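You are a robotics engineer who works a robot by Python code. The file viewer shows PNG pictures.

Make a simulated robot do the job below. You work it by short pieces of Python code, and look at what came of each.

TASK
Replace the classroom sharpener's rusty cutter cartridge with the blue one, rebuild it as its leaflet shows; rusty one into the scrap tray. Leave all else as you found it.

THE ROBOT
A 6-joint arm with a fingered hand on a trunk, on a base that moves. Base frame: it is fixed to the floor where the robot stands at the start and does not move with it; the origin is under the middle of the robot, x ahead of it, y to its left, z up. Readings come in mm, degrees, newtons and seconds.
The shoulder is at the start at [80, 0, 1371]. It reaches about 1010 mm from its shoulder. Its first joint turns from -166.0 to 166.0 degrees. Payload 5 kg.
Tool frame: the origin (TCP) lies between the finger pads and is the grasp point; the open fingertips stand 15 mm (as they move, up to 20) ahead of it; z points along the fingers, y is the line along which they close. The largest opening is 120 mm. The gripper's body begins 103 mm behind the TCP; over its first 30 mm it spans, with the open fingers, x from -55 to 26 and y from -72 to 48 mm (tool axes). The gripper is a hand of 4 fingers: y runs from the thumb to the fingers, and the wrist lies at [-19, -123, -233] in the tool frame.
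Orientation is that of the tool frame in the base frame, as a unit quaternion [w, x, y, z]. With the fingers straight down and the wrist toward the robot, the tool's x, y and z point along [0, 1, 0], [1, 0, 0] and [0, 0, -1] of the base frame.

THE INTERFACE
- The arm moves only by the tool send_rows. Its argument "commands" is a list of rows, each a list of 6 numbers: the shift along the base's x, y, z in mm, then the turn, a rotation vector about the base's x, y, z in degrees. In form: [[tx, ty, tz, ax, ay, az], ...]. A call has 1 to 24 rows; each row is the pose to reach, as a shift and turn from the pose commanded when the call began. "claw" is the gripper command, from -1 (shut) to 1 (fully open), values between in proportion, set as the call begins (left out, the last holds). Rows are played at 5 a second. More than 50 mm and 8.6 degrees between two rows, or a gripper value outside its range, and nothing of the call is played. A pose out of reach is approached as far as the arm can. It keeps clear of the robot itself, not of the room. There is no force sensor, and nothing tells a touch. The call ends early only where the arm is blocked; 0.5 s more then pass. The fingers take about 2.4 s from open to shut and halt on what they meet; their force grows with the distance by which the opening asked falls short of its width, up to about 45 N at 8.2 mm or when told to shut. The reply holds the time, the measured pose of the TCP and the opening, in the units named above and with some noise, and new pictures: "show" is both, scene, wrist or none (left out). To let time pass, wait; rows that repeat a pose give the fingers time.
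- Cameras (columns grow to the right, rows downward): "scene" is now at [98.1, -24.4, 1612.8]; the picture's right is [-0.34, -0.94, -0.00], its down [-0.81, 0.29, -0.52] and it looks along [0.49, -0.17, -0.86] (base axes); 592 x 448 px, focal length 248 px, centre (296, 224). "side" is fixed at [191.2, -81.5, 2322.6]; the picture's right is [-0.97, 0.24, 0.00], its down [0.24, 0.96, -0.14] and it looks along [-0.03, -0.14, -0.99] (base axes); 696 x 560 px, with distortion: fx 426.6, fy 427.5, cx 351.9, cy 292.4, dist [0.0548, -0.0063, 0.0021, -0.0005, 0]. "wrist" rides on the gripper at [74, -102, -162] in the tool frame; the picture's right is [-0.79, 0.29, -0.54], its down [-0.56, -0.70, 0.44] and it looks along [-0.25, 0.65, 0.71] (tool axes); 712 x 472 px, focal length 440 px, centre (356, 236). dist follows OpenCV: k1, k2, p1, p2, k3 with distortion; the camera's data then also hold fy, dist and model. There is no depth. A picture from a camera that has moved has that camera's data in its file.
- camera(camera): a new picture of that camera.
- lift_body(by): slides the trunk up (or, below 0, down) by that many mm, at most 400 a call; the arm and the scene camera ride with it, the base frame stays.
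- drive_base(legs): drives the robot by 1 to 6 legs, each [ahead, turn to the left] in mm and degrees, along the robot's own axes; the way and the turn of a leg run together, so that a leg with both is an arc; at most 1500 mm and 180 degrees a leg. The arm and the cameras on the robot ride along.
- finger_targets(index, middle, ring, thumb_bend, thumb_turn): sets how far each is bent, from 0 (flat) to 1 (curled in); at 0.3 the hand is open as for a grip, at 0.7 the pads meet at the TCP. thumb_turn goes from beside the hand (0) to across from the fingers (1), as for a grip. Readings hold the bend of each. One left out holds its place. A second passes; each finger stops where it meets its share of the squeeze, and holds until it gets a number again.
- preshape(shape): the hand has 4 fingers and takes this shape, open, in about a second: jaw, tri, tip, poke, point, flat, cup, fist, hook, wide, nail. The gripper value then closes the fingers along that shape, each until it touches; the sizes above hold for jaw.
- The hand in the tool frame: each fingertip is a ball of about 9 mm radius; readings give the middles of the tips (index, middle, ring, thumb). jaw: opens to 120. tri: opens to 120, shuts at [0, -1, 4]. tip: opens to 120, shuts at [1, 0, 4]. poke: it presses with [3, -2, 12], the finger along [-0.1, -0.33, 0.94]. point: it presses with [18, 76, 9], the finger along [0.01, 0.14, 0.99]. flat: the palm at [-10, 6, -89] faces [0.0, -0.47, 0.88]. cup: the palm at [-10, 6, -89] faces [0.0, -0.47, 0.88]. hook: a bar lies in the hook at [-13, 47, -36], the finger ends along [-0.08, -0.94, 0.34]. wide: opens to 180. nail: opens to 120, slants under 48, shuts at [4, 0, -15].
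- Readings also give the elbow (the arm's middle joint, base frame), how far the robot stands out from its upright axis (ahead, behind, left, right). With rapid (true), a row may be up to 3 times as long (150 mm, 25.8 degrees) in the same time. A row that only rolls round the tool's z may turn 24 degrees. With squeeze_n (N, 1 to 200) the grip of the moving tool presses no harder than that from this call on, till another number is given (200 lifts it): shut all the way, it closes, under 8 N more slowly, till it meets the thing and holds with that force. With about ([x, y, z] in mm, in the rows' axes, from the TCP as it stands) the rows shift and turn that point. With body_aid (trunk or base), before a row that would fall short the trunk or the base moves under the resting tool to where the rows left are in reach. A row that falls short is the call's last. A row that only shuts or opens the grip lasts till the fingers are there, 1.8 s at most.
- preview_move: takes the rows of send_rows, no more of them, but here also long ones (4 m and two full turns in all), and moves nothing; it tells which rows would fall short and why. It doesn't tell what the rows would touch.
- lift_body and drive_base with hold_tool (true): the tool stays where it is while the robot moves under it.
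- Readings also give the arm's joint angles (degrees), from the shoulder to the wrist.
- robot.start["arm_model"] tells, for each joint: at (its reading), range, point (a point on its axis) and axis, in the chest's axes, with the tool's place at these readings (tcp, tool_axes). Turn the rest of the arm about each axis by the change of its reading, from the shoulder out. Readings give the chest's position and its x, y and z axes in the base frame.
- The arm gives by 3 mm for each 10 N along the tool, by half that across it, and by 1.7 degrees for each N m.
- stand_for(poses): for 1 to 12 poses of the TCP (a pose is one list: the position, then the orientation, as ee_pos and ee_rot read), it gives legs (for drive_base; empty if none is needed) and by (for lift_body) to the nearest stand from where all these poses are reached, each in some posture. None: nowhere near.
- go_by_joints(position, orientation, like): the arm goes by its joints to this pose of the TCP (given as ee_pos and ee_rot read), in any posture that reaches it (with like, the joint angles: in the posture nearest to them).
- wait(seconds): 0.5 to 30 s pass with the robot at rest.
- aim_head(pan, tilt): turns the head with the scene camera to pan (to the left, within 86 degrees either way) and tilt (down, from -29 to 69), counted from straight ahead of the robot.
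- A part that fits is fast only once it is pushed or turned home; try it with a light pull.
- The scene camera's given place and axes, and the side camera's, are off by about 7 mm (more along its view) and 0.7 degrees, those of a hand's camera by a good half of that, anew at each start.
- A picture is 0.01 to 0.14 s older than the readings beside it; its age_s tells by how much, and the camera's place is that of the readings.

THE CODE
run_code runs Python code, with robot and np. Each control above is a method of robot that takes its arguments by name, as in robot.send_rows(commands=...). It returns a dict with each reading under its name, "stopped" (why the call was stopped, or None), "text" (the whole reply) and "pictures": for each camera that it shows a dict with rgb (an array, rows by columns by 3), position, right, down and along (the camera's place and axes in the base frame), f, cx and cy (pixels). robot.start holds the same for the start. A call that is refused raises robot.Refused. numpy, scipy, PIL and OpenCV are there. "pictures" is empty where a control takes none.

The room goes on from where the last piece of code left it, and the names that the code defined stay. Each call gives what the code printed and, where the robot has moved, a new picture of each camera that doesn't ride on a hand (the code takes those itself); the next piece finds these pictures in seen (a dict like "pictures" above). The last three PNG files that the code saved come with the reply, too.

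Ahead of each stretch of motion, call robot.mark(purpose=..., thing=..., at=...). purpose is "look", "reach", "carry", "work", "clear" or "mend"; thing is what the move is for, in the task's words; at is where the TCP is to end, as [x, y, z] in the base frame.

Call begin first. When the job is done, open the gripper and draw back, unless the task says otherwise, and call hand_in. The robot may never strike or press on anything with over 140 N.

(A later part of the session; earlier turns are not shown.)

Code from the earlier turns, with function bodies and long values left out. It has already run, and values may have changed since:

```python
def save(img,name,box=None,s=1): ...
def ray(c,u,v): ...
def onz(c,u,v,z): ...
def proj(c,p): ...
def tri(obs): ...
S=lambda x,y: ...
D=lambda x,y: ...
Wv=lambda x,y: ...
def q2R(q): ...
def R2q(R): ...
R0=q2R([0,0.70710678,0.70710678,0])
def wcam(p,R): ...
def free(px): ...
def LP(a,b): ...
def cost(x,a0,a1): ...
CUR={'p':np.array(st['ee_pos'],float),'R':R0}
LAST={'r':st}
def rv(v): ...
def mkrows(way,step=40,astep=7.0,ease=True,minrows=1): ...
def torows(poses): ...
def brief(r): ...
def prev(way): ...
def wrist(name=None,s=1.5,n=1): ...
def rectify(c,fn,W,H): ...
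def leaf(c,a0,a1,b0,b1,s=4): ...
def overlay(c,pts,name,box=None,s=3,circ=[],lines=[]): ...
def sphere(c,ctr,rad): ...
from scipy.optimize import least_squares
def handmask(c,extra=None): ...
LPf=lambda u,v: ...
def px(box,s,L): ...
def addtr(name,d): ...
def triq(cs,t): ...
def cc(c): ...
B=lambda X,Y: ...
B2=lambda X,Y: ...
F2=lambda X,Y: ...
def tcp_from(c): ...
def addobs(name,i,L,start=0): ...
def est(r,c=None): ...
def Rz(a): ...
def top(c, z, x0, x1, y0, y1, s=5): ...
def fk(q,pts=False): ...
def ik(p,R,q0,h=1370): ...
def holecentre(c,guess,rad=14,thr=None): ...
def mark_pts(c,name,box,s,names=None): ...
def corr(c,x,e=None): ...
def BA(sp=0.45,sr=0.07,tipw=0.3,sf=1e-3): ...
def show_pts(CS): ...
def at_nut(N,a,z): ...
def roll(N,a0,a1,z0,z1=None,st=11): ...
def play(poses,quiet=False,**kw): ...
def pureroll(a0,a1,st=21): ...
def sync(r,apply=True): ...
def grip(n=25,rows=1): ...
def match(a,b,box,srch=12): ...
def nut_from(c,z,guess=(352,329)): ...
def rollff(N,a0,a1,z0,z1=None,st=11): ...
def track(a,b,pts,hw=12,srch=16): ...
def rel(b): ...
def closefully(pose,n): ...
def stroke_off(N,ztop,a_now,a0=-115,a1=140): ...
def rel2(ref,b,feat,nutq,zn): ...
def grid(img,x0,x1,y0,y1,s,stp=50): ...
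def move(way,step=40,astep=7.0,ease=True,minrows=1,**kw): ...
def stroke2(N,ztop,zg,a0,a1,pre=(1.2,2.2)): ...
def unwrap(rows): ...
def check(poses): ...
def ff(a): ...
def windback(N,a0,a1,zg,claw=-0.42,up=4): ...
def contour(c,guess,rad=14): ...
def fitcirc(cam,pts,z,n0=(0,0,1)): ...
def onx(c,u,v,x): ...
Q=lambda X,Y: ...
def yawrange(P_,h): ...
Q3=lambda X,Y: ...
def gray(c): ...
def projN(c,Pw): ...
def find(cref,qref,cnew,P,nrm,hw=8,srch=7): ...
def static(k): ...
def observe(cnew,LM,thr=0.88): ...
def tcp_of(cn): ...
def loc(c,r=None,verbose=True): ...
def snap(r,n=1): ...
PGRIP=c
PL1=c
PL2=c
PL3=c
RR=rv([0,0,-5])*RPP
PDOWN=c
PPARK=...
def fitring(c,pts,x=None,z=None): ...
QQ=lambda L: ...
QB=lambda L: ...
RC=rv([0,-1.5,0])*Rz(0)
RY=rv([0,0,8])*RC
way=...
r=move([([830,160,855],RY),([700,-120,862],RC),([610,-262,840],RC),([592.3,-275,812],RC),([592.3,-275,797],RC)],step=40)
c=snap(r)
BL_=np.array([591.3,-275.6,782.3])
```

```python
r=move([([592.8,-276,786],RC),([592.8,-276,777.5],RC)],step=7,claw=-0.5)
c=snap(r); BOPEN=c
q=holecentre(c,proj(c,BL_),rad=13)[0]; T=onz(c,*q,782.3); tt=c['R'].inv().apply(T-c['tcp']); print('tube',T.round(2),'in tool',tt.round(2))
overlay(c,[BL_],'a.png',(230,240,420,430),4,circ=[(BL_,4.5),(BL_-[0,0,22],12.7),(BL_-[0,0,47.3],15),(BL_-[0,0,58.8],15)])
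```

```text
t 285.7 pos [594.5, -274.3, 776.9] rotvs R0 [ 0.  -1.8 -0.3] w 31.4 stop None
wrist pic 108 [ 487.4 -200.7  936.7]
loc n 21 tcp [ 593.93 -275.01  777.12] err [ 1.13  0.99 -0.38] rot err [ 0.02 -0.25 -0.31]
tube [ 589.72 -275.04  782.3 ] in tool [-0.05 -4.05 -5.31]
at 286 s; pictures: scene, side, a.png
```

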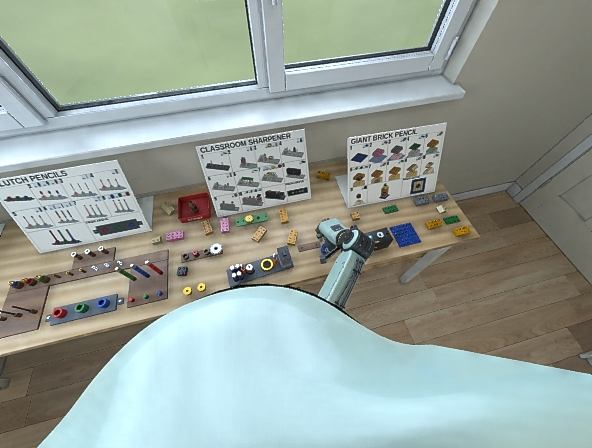

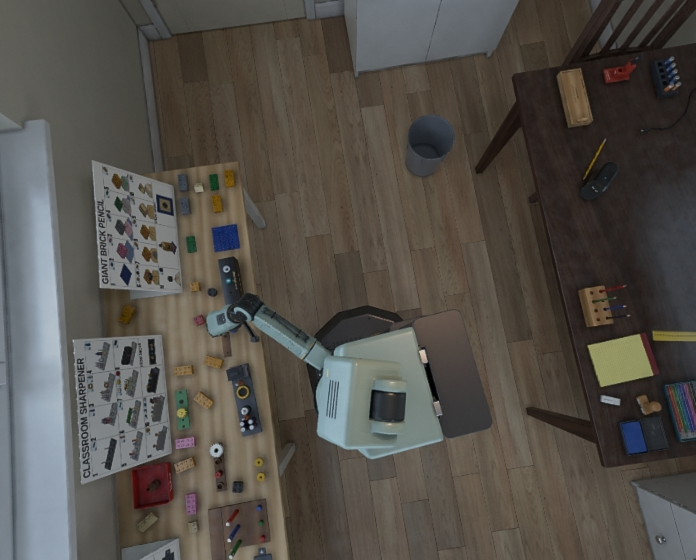

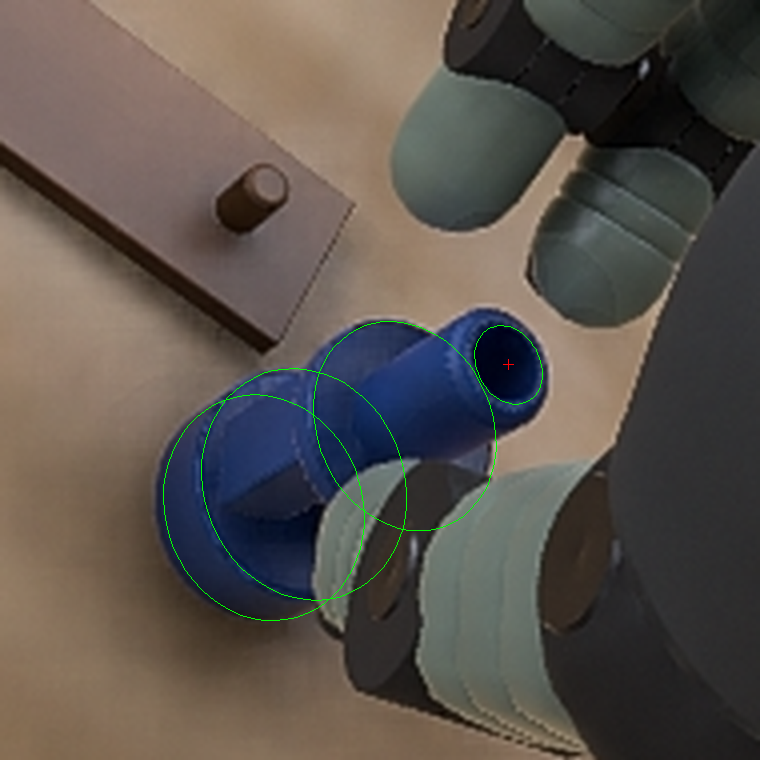

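```python
r=play([(np.array([591.2,-276.3,777.7]),RC)],quiet=True)
r=play([(CUR['p'].copy(),RC)],claw=-1,squeeze_n=9); print(r['fingertips'])
c=snap(r); BGRIP=c
robot.mark(purpose='carry',thing='blue cutter cartridge',at=[602,-43,789])
r=move([([591.2,-276.3,800],RC)],step=8)
c=snap(r); BL1=c; print(r['fingertips'])
save(np.hstack([BGRIP['rgb'][240:430,230:420],c['rgb'][240:430,230:420]]),'a.png',None,4.1)
```

```text
t 288.0 pos [592.2, -276.8, 776.5] rotvs R0 [ 0.  -1.8 -0.3] w 3.9 stop None
[[11.5, 13.1, 4.8], [-11.8, 10.1, 4.5], [-33.8, -7.7, -67.7], [0.2, -12.4, 3.6]]
wrist pic 109 [ 486.3 -201.7  935.5]
loc n 21 tcp [ 592.4  -275.76  776.71] err [ 1.2   0.54 -0.99] rot err [ 0.01 -0.26 -0.26]
t 289.3 pos [590.9, -277.2, 799.4] rotvs R0 [ 0.  -1.8 -0.3] w 4.3 stop None
wrist pic 110 [ 484.8 -202.8  958. ]
loc n 25 tcp [ 591.55 -276.75  799.88] err [ 0.35 -0.45 -0.12] rot err [ 0.06 -0.33 -0.28]
[[11.5, 13.1, 4.8], [-12.5, 8.6, 3.2], [-32.6, -4.9, -78.1], [-0.1, -11.3, 2.9]]
at 289 s; pictures: scene, side, a.png
```

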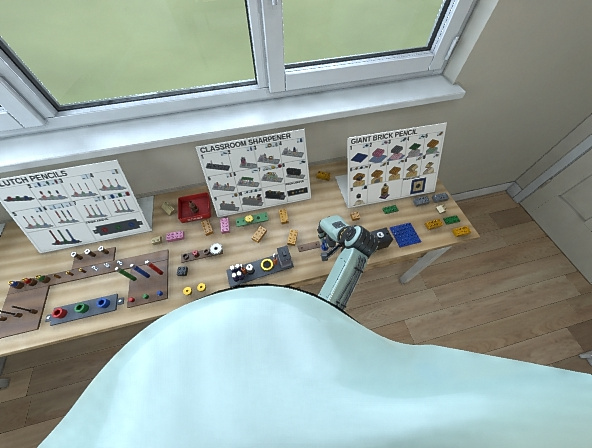

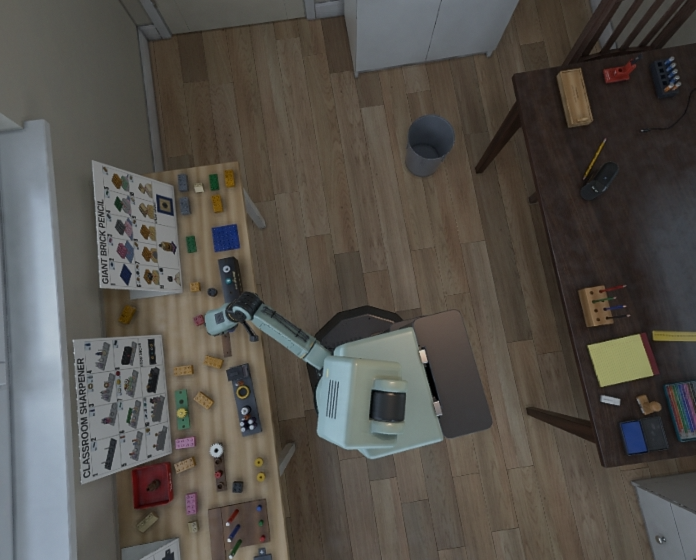

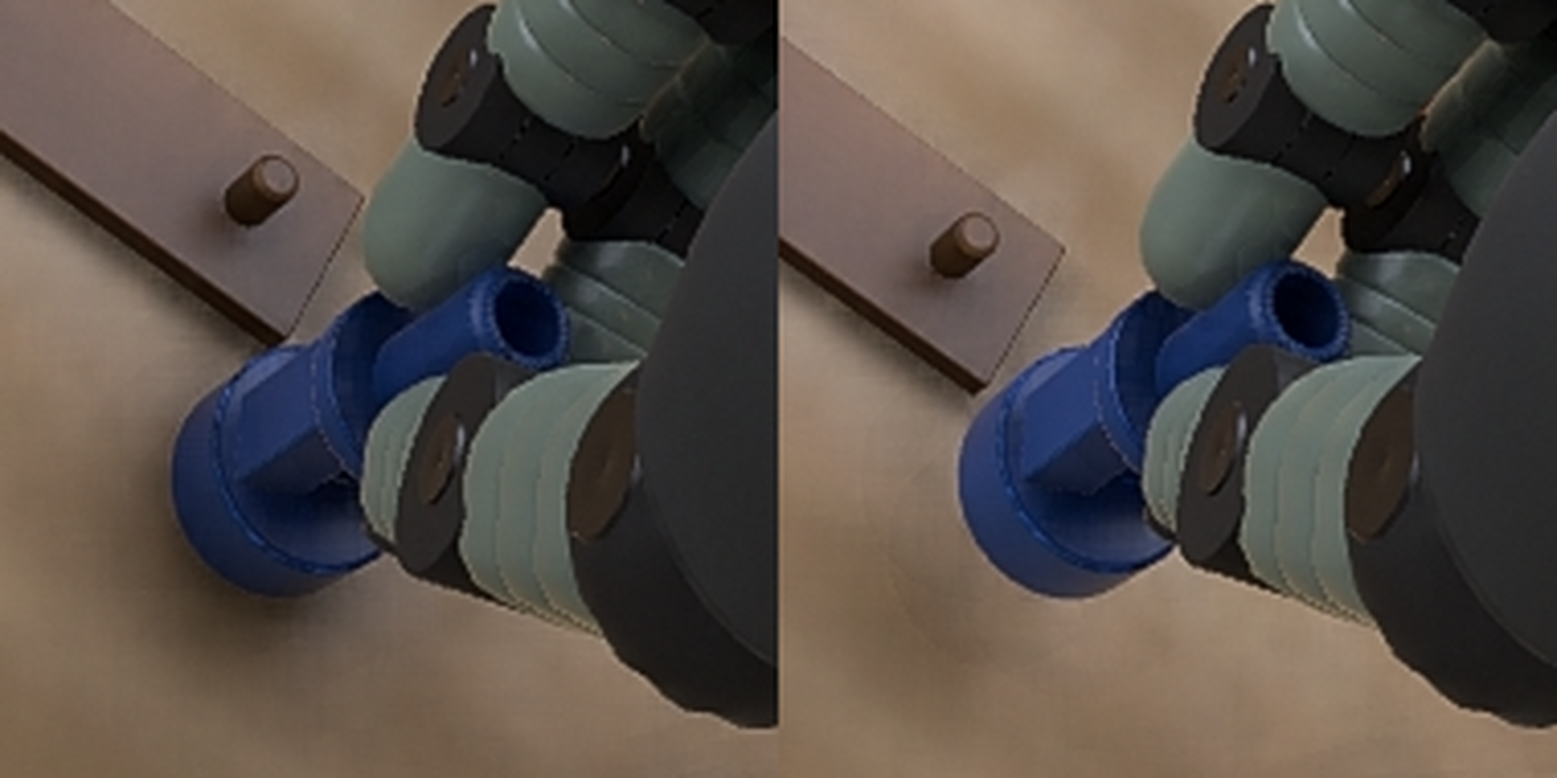

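```python
r=move([([591.5,-270,840],RC),([596,-190,885],RC),([601,-60,885],RC),([601.5,-43.5,860],RC),([601.5,-43.5,806],RC)],step=30)
c=snap(r,n=2); BH=c
save(c['rgb'],'a.png',(220,260,400,440),7.5)
```

```text
t 292.3 pos [601.5, -44.2, 807.1] rotvs R0 [ 0.1 -1.7 -0.3] w 3.7 stop None
wrist pic 111 [496.2  29.7 965.6]
loc n 57 tcp [601.66 -44.48 806.64] err [ 0.16 -0.98  0.64] rot err [ 0.05 -0.14 -0.33]
at 292 s; pictures: scene, side, a.png
```

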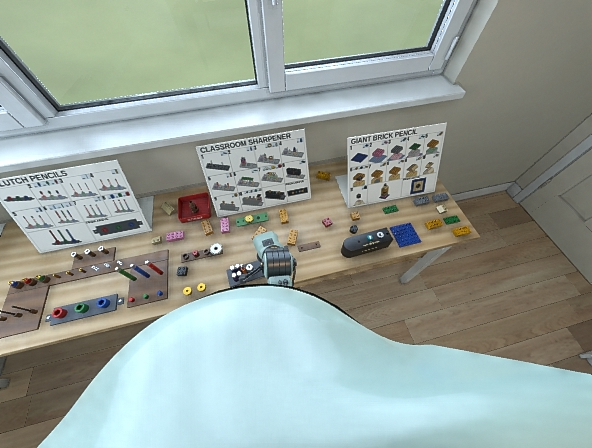

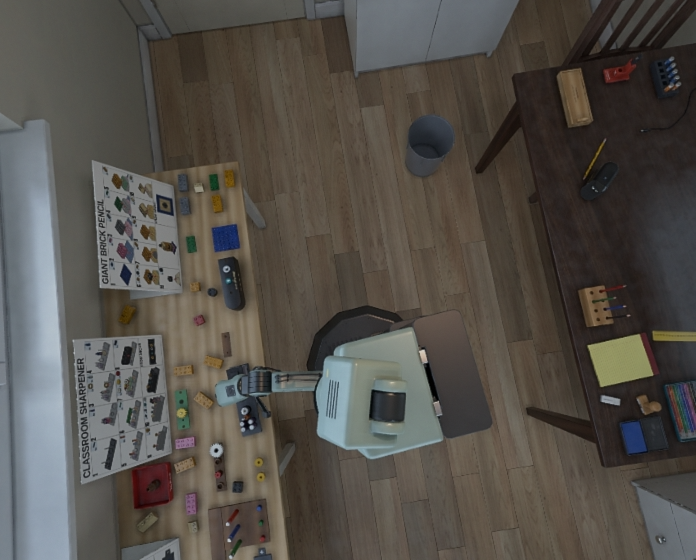

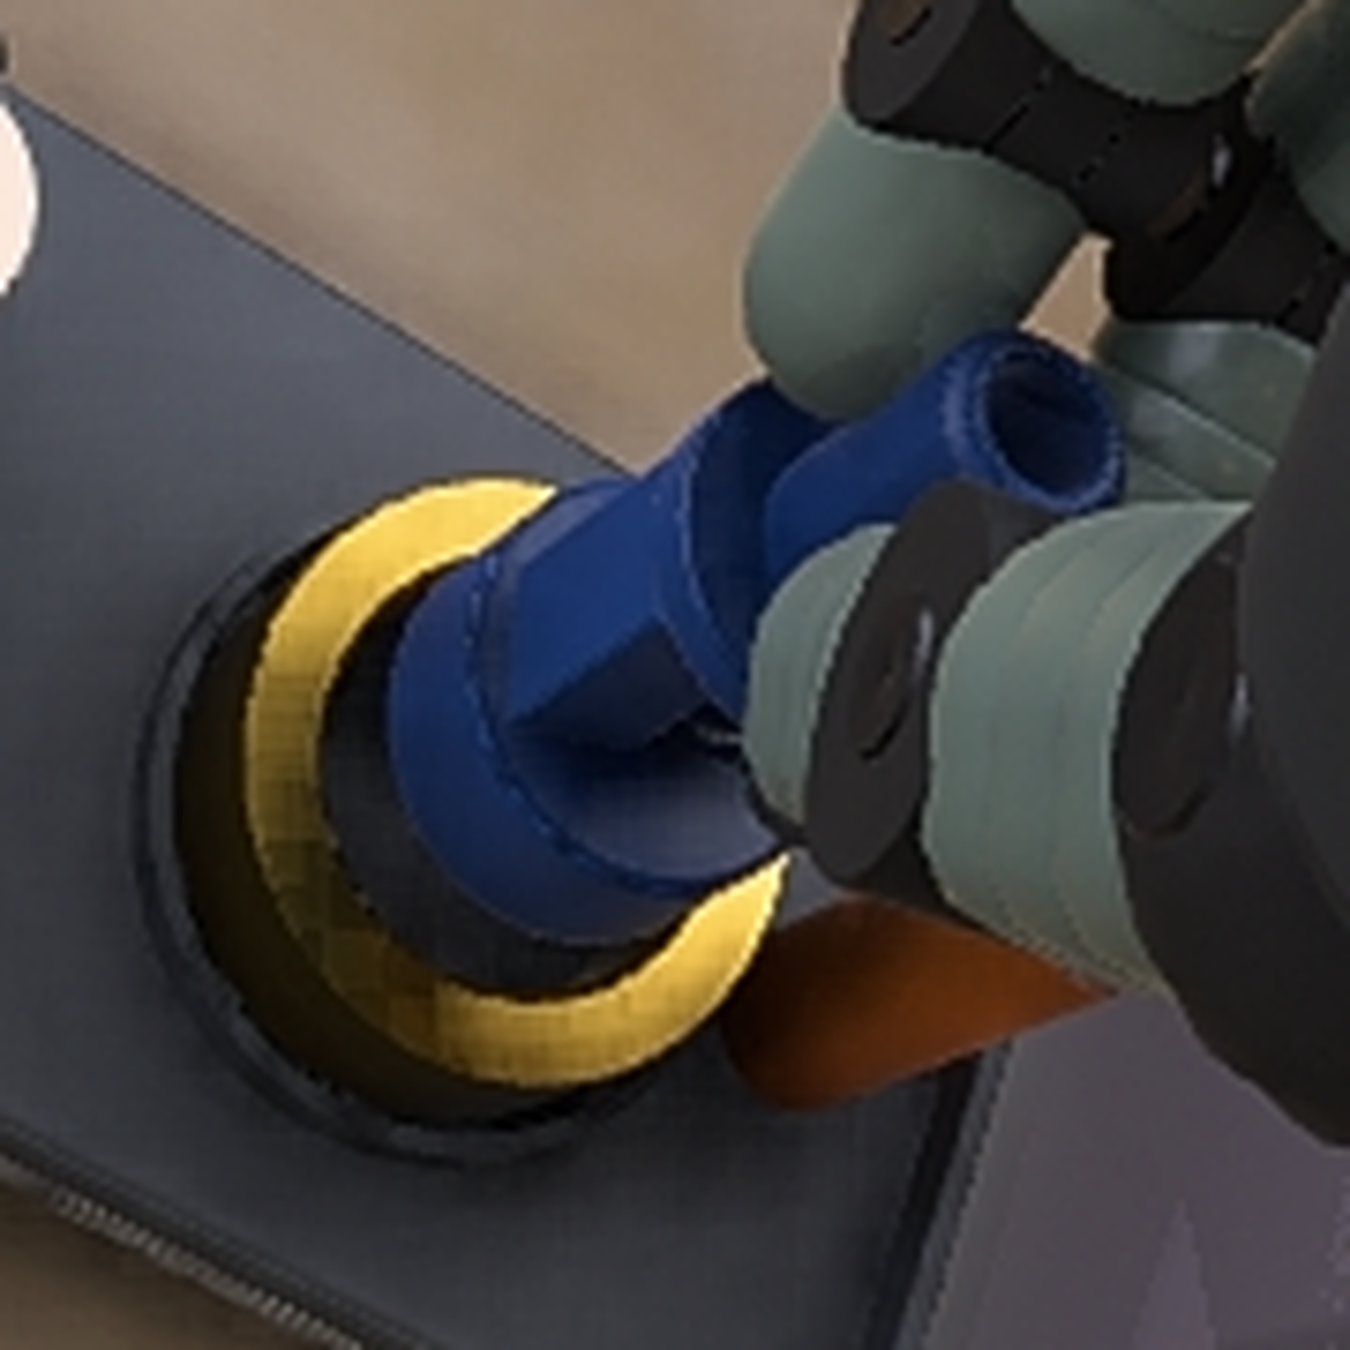

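```python
def fitxy(c,pts,z,R=None):
    Pw=np.array([onz(c,u,v,z)[:2] for u,v in pts])
    f=lambda v:np.linalg.norm(Pw-v[:2],axis=1)-(R or v[2])
    o=least_squares(f,[*Pw.mean(0),R or 10.]);return o.x.round(2),np.std(o.fun).round(2)
QQ=lambda L:px((220,260),7.5,L)
zb=BH['tcp'][2]-(776.7-723.5); print('zb',zb)
ringi=fitxy(BH,QQ([(318,750),(340,650),(400,585),(470,555),(345,860),(420,955),(530,999),(630,980),(690,920)]),747.5);print('ring in',ringi)
print('ring out',fitxy(BH,QQ([(247,750),(275,610),(370,510),(480,477),(555,488),(290,920),(400,1045),(530,1087),(660,1055),(760,950),(788,860)]),747.5))
print('foot',fitxy(BH,QQ([(388,720),(400,640),(440,580),(405,800),(460,890),(530,935),(590,946),(650,935)]),zb+0.5,15))
print('disc top',fitxy(BH,QQ([(470,660),(488,570),(490,760),(550,840),(620,880),(680,886),(740,868)]),zb+11.5,14.8))
print('tube',onz(BH,*QQ([(1047,424)])[0],zb+58.6))
```

```text
zb 753.437591322811
ring in (array([601.76, -42.9 ,  16.43]), np.float64(0.18))
ring out (array([601.69, -42.97,  22.09]), np.float64(0.18))
foot (array([602.91, -43.27,  15.  ]), np.float64(0.08))
disc top (array([604.27, -43.36,  14.8 ]), np.float64(0.23))
tube [606.23022287 -43.89697279 812.03759132]
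at 292 s; pictures: none, as the robot has not moved
```

```python
RC2=rv([0.3,-2.9,0])*RC
r=move([([597.5,-43.2,802],RC2)],step=2.5,astep=1.5)
c=snap(r); BH2=c
zb=c['tcp'][2]-53.2
foot_t=BH['R'].inv().apply(np.array([602.9,-43.3,753.4])-BH['tcp']); top_t=BH['R'].inv().apply(np.array([606.2,-43.9,812.0])-BH['tcp'])
F=c['tcp']+c['R'].apply(foot_t);T=c['tcp']+c['R'].apply(top_t);print(F,T)
overlay(c,[T],'a.png',(220,260,400,440),6,circ=[(F+[0,0,0.5],15),(np.array([601.7,-42.9,747.5]),16.4)])
```

```text
would fall short: row 3 (row 3: the arm would meet the robot's body; short by 4.0 mm and 2.0 degrees; the last pose is in reach with the trunk moved by -50.0 mm; with body_aid the robot looks for a place from which the rows are in reach)
fingertips at the last pose, as now bent (base frame): [[611.0, -32.0, 798.0], [606.0, -55.0, 798.0], [586.0, -77.0, 879.0], [587.0, -43.0, 798.0]]
Traceback (most recent call last):
  File "code93", line 3, in <module>
    r=move([([597.5,-43.2,802],RC2)],step=2.5,astep=1.5)
  File "code44", line 7, in move
    ps=mkrows(way,step,astep,ease,minrows); check(ps)
                                            ~~~~~^^^^
  File "code48", line 14, in check
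    if not t.startswith('every row'): print(t); raise RuntimeError('preview short')
                                                ^^^^^^^^^^^^^^^^^^^^^^^^^^^^^^^^^^^
RuntimeError: preview short
at 292 s; pictures: scene, side
```

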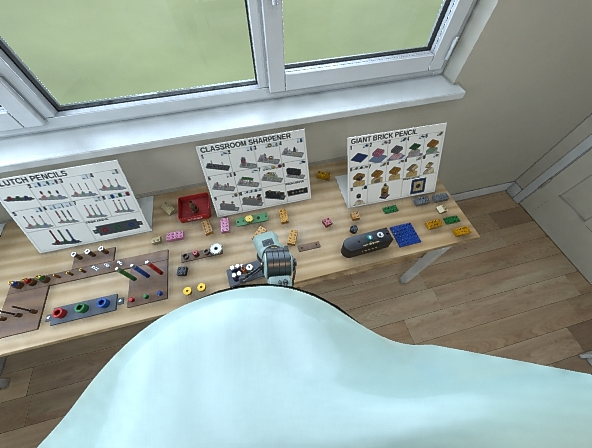

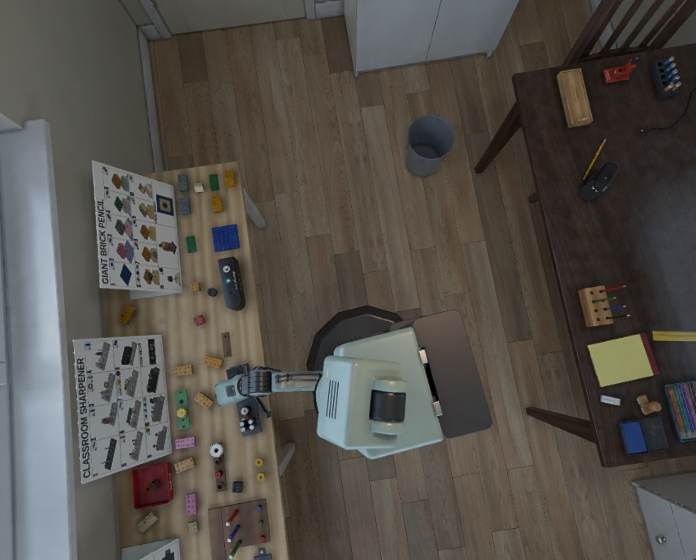

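```python
RC2=rv([0.3,-1.3,0])*RC
r=move([([599.0,-43.2,802],RC2)],step=2.5,astep=1.5)
c=snap(r); BH2=c
foot_t=BH['R'].inv().apply(np.array([602.9,-43.3,753.4])-BH['tcp']); top_t=BH['R'].inv().apply(np.array([606.2,-43.9,812.0])-BH['tcp'])
F=c['tcp']+c['R'].apply(foot_t);T=c['tcp']+c['R'].apply(top_t);print(F,T)
overlay(c,[T],'a.png',(220,260,400,440),6,circ=[(F+[0,0,0.5],15),(np.array([601.7,-42.9,747.5]),16.4)])
```

```text
t 293.2 pos [597.3, -43.9, 803.5] rotvs R0 [ 0.2 -2.8 -0.2] w 3.7 stop None
wrist pic 112 [490.4  30.6 960.2]
loc n 55 tcp [598.97 -43.65 803.39] err [-0.03 -0.45  1.39] rot err [ 0.01 -0.   -0.27]
[601.28155365 -42.23112837 750.19643135] [603.39309941 -43.08869295 808.84808058]
at 293 s; pictures: scene, side, a.png
```

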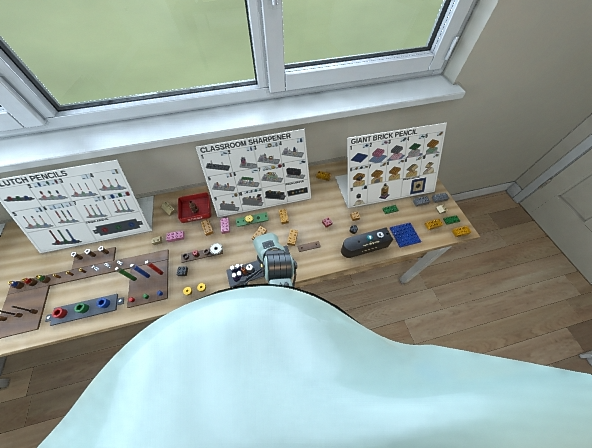

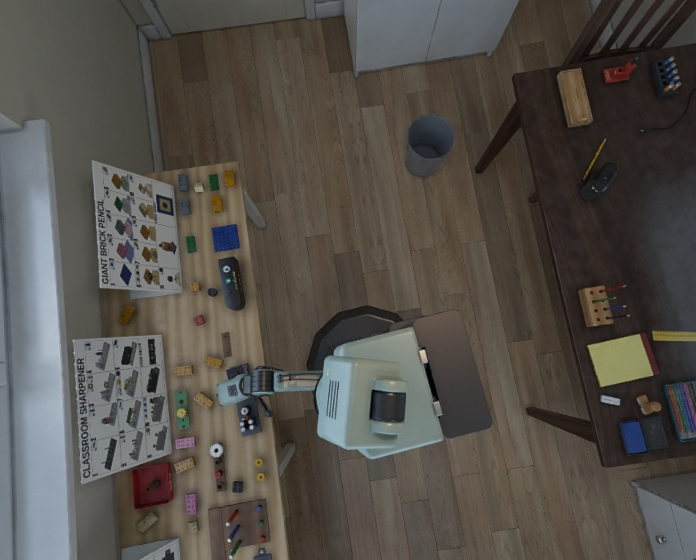

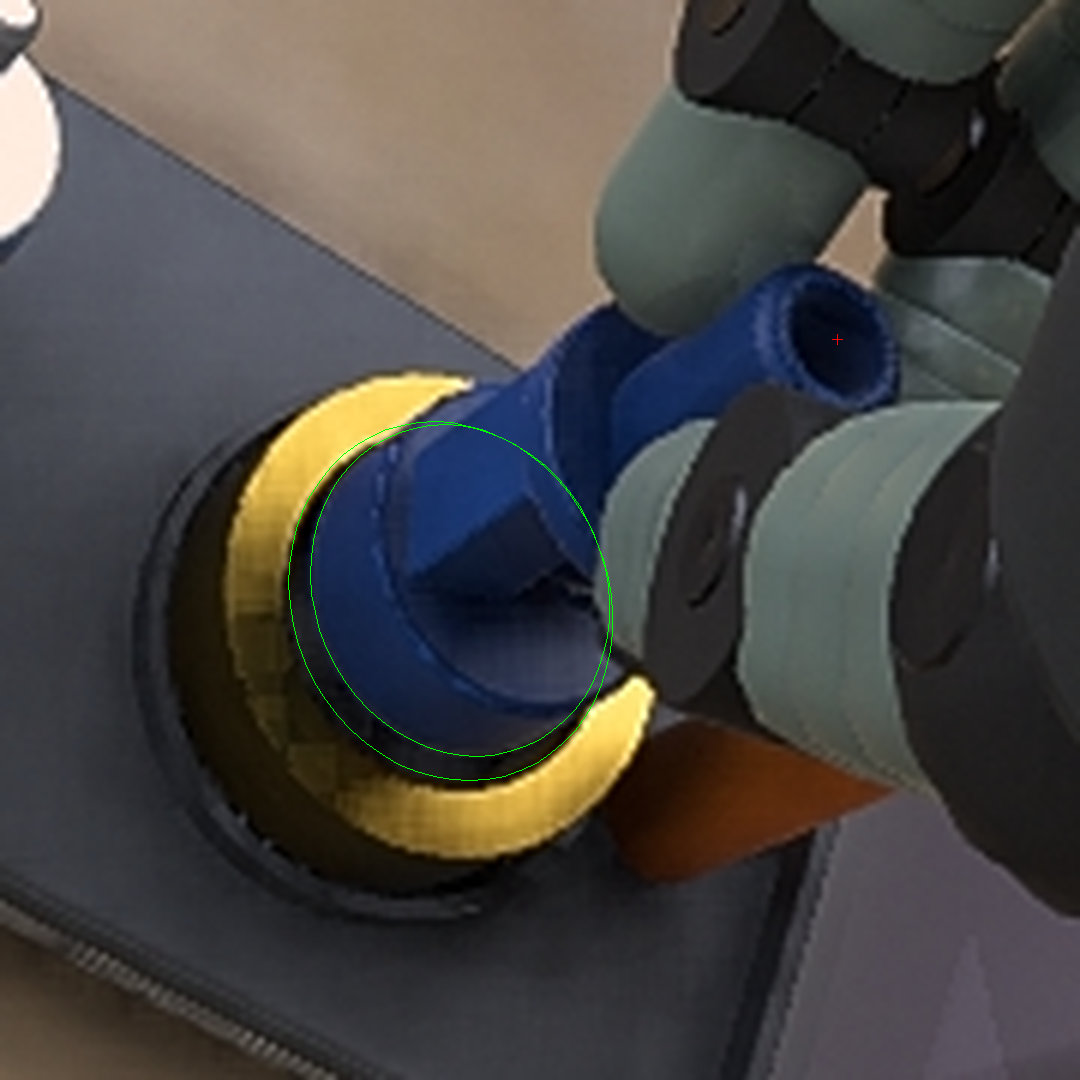

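```python
robot.mark(purpose='work',thing='blue cutter cartridge: press home in the ring',at=[599,-43.5,788.7])
r=move([([599.2,-43.6,786.5],RC2)],step=3.2)
c=snap(r); BIN=c
overlay(c,[[601.6,-43.1,794]],'a.png',(220,240,420,440),5.5,circ=[(np.array([601.7,-42.9,747]),15),(np.array([601.7,-42.9,747.5]),16.4),(np.array([601.7,-42.9,772]),12.7)])
```

```text
would fall short: row 2, 3, 4, 5, 6 (row 2: the arm would meet the robot's body; short by 5.0 mm and 0.0 degrees; the last pose is in reach with the trunk moved by -50.0 mm; with body_aid the robot looks for a place from which the rows are in reach)
fingertips at the last pose, as now bent (base frame): [[613.0, -33.0, 782.0], [607.0, -56.0, 783.0], [590.0, -77.0, 864.0], [588.0, -44.0, 783.0]]
Traceback (most recent call last):
  File "code95", line 3, in <module>
    r=move([([599.2,-43.6,786.5],RC2)],step=3.2)
  File "code44", line 7, in move
    ps=mkrows(way,step,astep,ease,minrows); check(ps)
                                            ~~~~~^^^^
  File "code48", line 14, in check
    if not t.startswith('every row'): print(t); raise RuntimeError('preview short')
                                                ^^^^^^^^^^^^^^^^^^^^^^^^^^^^^^^^^^^
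RuntimeError: preview short
at 293 s; pictures: scene, side
```

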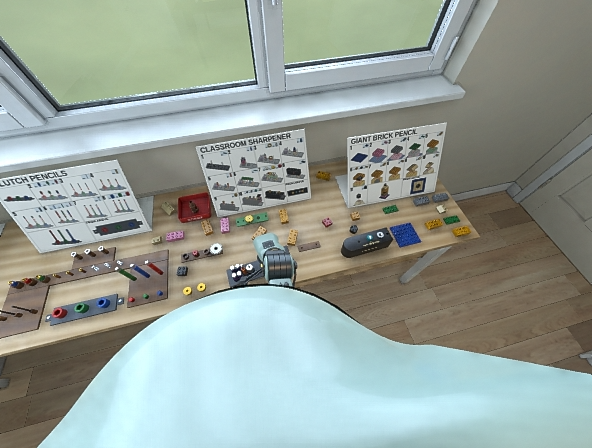

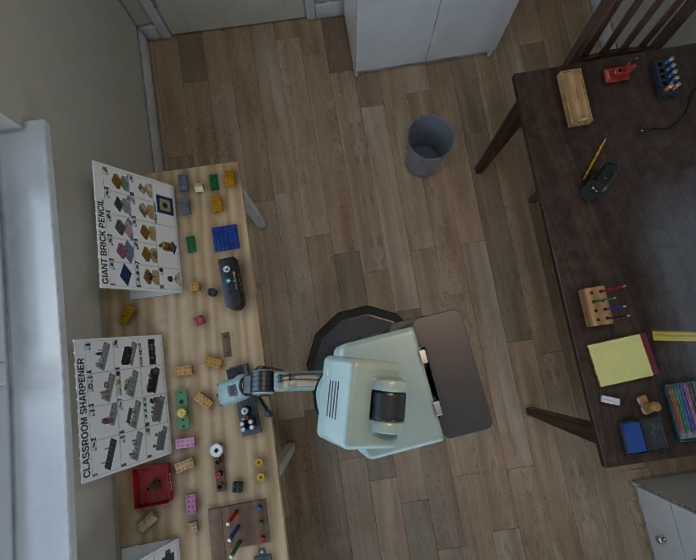

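```python
import inspect
print(foot_t,top_t)
for pit in(-1.5,-2.0,-2.4,-2.8):
    R=rv([0.3,pit,0])*R0
    p=np.array([601.6,-42.9,733.5])-R.apply(foot_t)
    t=robot.preview_move(commands=torows([(p+[0,0,8],R),(p,R)]))['text']
    print(pit,p.round(1),t[:260]);print()
r=LAST['r'];print({k:v for k,v in r.items() if k not in('pictures','text')})
```

```text
[ 1.13659018 -0.29496733 53.25205677] [ 0.61100111  4.68410066 -5.22992882]
-1.5 [600.5 -44.3 786.7] every row is in reach
fingertips at the last pose, as now bent (base frame): [[614.0, -34.0, 782.0], [609.0, -57.0, 783.0], [593.0, -78.0, 865.0], [590.0, -45.0, 784.0]]

-2.0 [600.  -44.3 786.7] every row is in reach
fingertips at the last pose, as now bent (base frame): [[613.0, -34.0, 782.0], [608.0, -57.0, 783.0], [592.0, -78.0, 865.0], [589.0, -45.0, 784.0]]

-2.4 [599.7 -44.3 786.7] every row is in reach
fingertips at the last pose, as now bent (base frame): [[613.0, -34.0, 782.0], [608.0, -57.0, 783.0], [591.0, -78.0, 864.0], [589.0, -45.0, 783.0]]

-2.8 [599.3 -44.3 786.7] would fall short: row 1, 2 (row 1: the arm would meet the robot's body; short by 7.0 mm and 0.0 degrees; the last pose is in reach with the trunk moved by -50.0 mm; with body_aid the robot looks for a place from which the rows are in reach)
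fingertips at the l

{'stopped': None, 'time_s': 293.2, 'ee_pos': [597.3, -43.9, 803.5], 'ee_rot': [0.016, 0.708, 0.705, 0.019], 'gripper_width': 3.7, 'shape': 'tri', 'bend': [0.67, 0.7, 1.0, 0.69, 1.0], 'fingertips': [[11.5, 13.5, 5.1], [-12.8, 7.7, 3.6], [-32.6, -4.9, -78.1], [-0.1, -11.3, 2.9]], 'joint angles': [13.7, -16.3, 0.0, 120.0, 9.7, -65.1, -14.5], 'elbow': [133.8, 17.5, 987.9], "joints allow a turn about the tool's z of": [0.0, -90.0], 'trunk travel left (down, up)': [-669.0, 171.0], 'robot x, y, heading': [127.2, -1.9, -0.0], 'stands out': [525.0, 296.0, 338.0, 338.0], 'chest position': [130.9, 0.2, 1388.2], 'chest axes': [[1.0, -0.0022, 0.0], [0.0022, 1.0, 0.0], [0.0, 0.0, 1.0]], 'head pan, tilt': [-19.6, 58.8]}
at 293 s; pictures: scene, side
```

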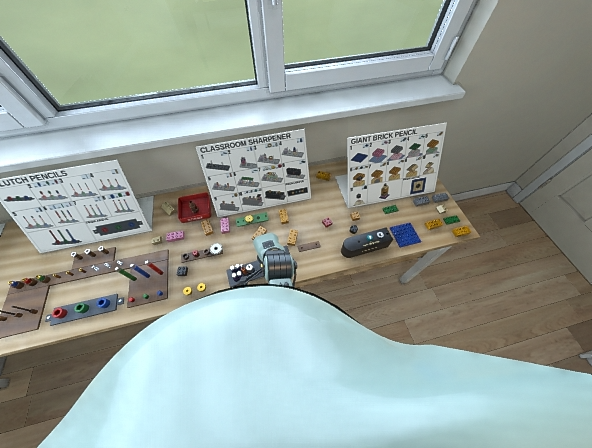

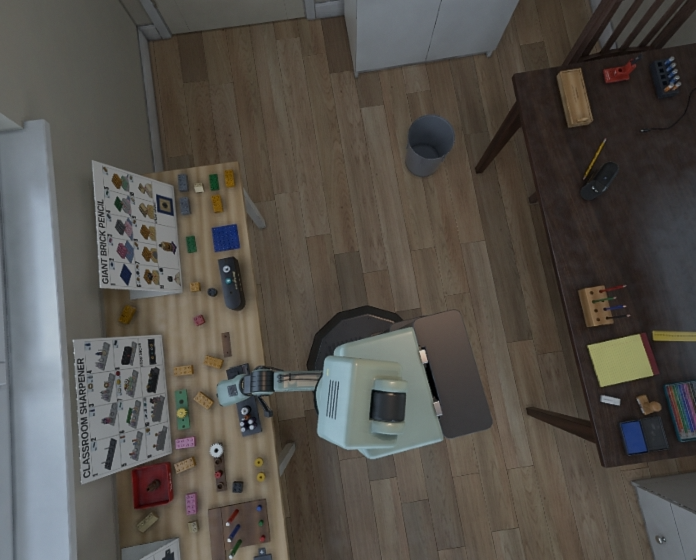

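```python
RC3=rv([0.3,-2.2,0])*R0
robot.mark(purpose='work',thing='blue cartridge',at=[599.8,-43.9,786.5])
r=move([([599.8,-43.8,797],RC3),([599.8,-43.8,786.5],RC3)],step=5)
c=snap(r,n=2); print(r['ee_pos'],r['fingertips'],r['gripper_width'])
F=c['tcp']+c['R'].apply(foot_t);T=c['tcp']+c['R'].apply(top_t);print(F,T)
save(c['rgb'],'a.png',None,1.6)
```

```text
t 294.6 pos [599.8, -42.2, 787.8] rotvs R0 [ 0.3 -2.3 -0.4] w 2.9 stop None
wrist pic 113 [493.   31.  946.8]
loc n 51 tcp [600.32 -42.51 788.33] err [0.52 1.29 1.83] rot err [ 0.07 -0.09 -0.38]
[599.8, -42.2, 787.8] [[12.5, 12.2, 4.7], [-11.2, 7.9, 5.2], [-32.6, -4.9, -78.1], [0.6, -10.2, 2.8]] 2.9
[602.16286348 -41.03325734 735.11571603] [604.79218727 -41.95972623 793.74538694]
at 295 s; pictures: scene, side, a.png
```

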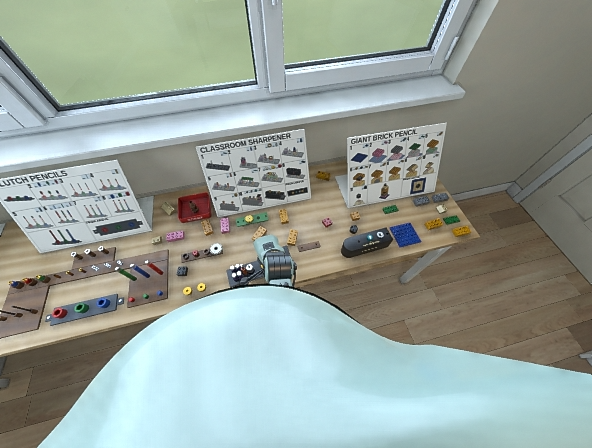

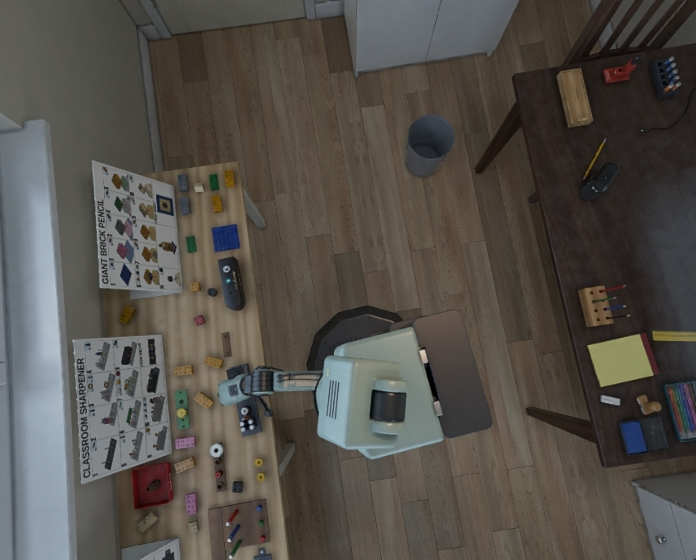

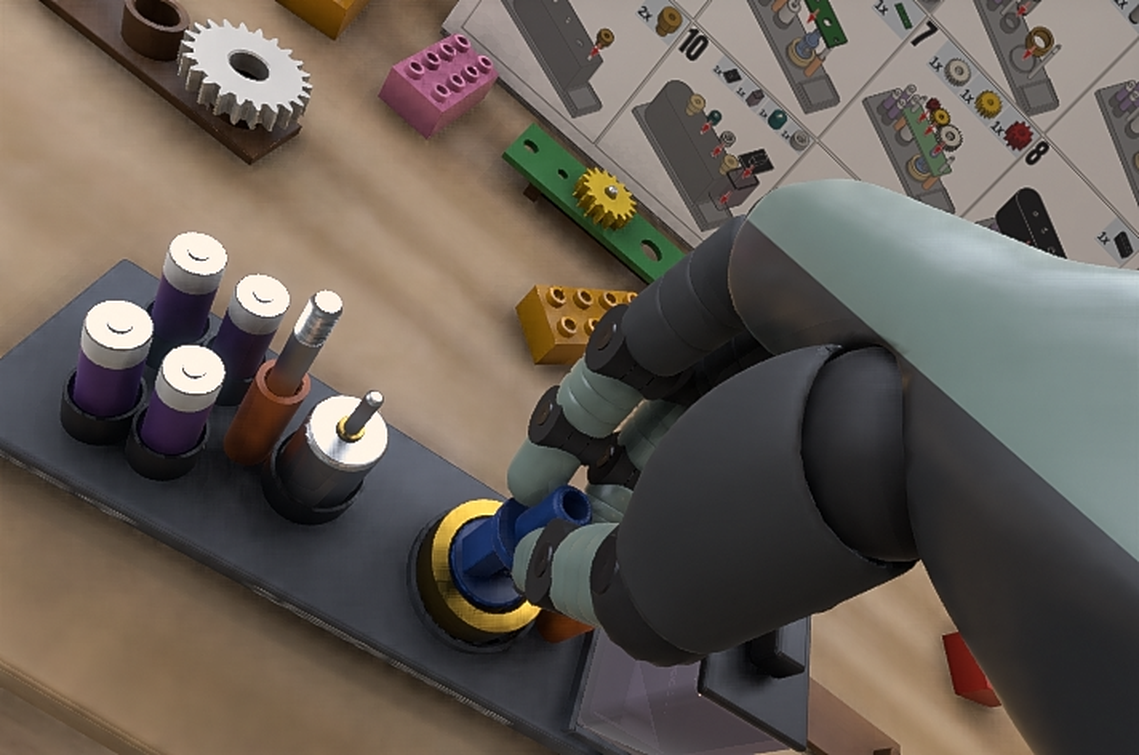

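```python
robot.mark(purpose='clear',thing='blue cartridge',at=[605,-43,840])
r=play([(np.array([599.5,-44.3,787.5]),RC3)],claw=-0.5)
r=move([([600,-44,812],RC3),([606,-43,842],rv([0,-1,0])*R0)],step=20,claw=-0.15)
c=snap(r,n=3); CB=c
overlay(c,[],'a.png',(180,230,420,450),4,circ=[((601.6,-43.1,794),6),((601.7,-42.9,747.5),16.4),((601.6,-43.1,772),10)])
save(c['rgb'],'b.png',None,1.6)
```

```text
t 295.3 pos [598.8, -44.4, 790.0] rotvs R0 [ 0.2 -2.2 -0.2] w 4.5 stop None
t 296.6 pos [606.8, -41.8, 839.5] rotvs R0 [ 0.1 -1.4 -0.3] w 51.2 stop None
wrist pic 114 [ 501.4   31.4 1000. ]
loc n 53 tcp [606.63 -41.9  839.91] err [ 0.63  1.1  -2.09] rot err [ 0.19 -0.36 -0.26]
at 297 s; pictures: scene, side, a.png, b.png
```

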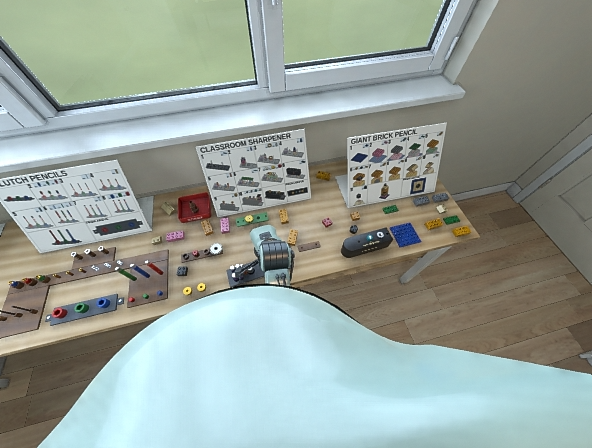

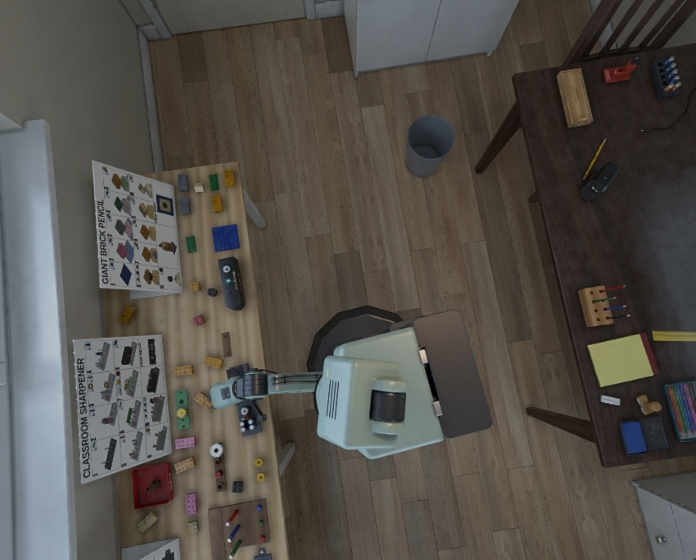

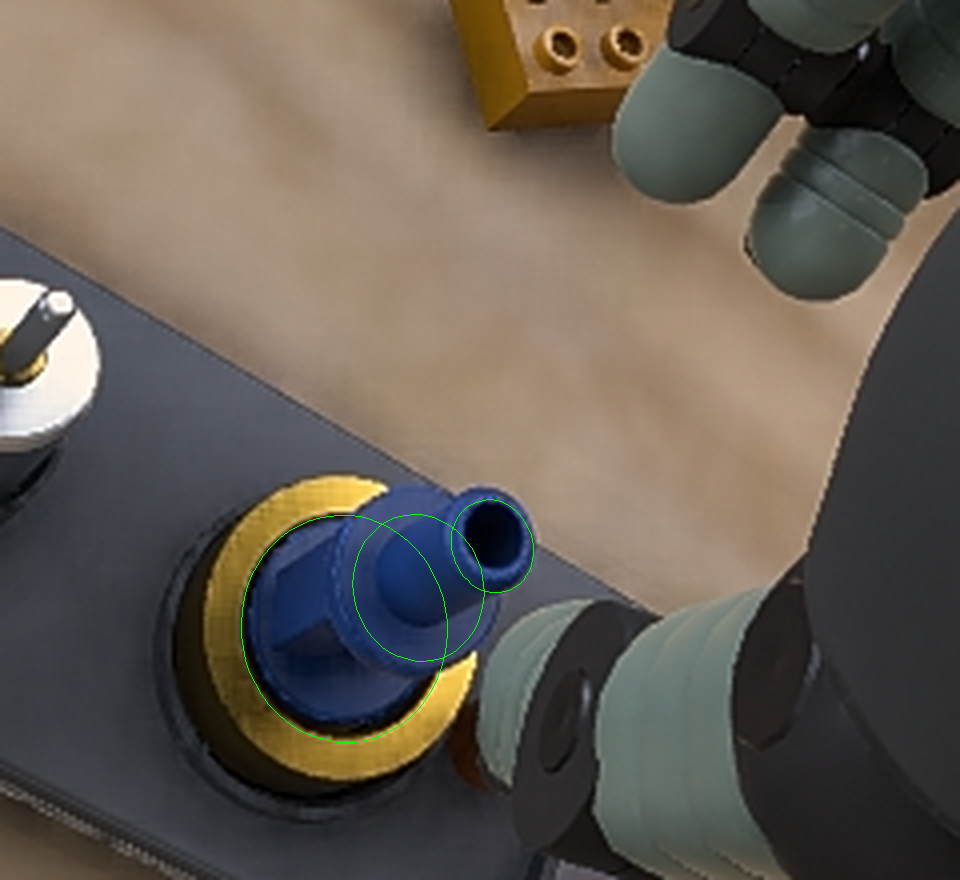

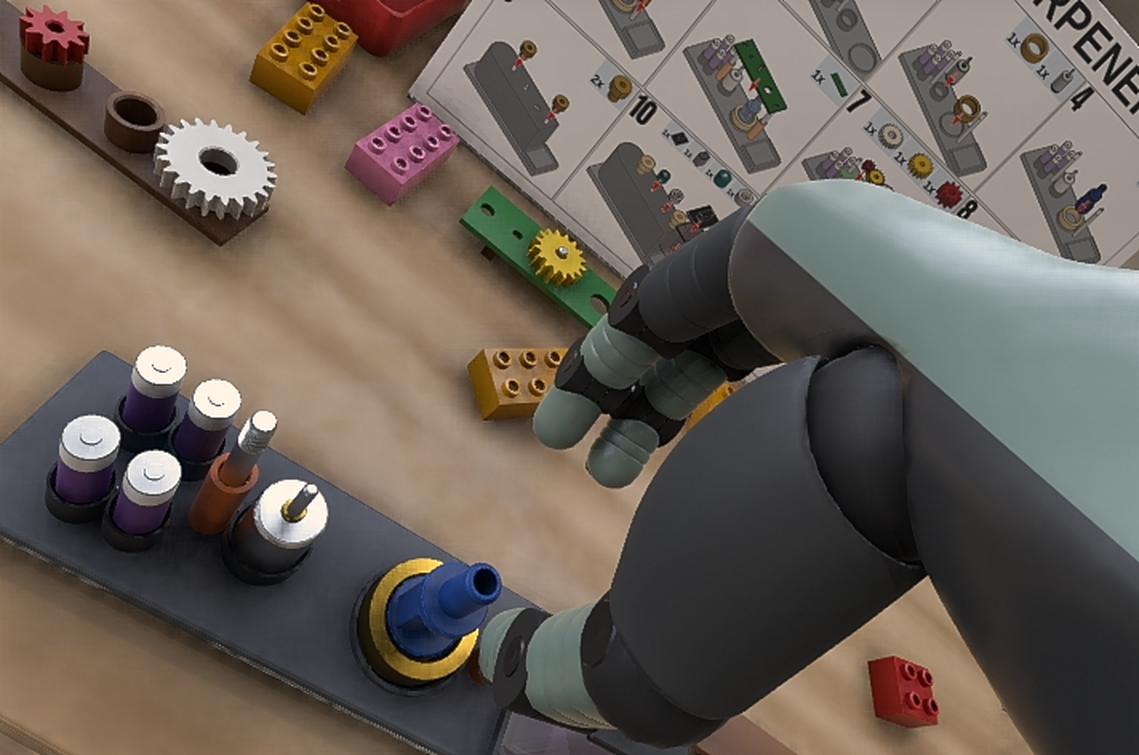

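```python
q,a=holecentre(CB,(180+492/4,230+535/4),rad=10);TUBE=onz(CB,*q,794);print(q,a,TUBE)
print(PPARK.keys(),PPARK.get('tcp'),PGRIP.get('tcp'),PL1.get('tcp'),PL2.get('tcp'),PL3.get('tcp'),PDOWN.get('tcp'))
robot.mark(purpose='reach',thing='green plate',at=[824.5,-36.5,739.5])
r=move([([740,-39,822],RR),([812,-36.5,785],RR),([824.5,-36.5,758],RR)],step=35)
c=snap(r,n=2);PA1=c
save(c['rgb'],'a.png',None,1.6);save(PPARK['rgb'],'b.png',None,1.6)
```

```text
[303.34714832 363.8468989 ] 187.9375 [602.86386799 -42.6321073  794.        ]
dict_keys(['position', 'right', 'down', 'along', 'f', 'cx', 'cy', 'age_s', 'rgb', 'tcp', 'R']) [825.21098328 -36.20900461 737.6721805 ] [603.18798413 -13.31426706 779.72160867] [603.50811998 -13.74757156 789.5430695 ] [603.11481522 -13.57121165 811.35719278] [601.7549458  -14.06745701 825.89117313] [825.62914707 -35.6877704  738.78891462]
t 298.9 pos [822.1, -35.1, 758.3] rotvs R0 [-0.2 -1.1 -5.4] w 51.3 stop None
wrist pic 115 [725.5  47.5 918.4]
loc n 26 tcp [822.72 -35.33 758.74] err [-1.78  1.17  0.74] rot err [-0.11 -0.01 -0.39]
at 299 s; pictures: scene, side, a.png, b.png
```

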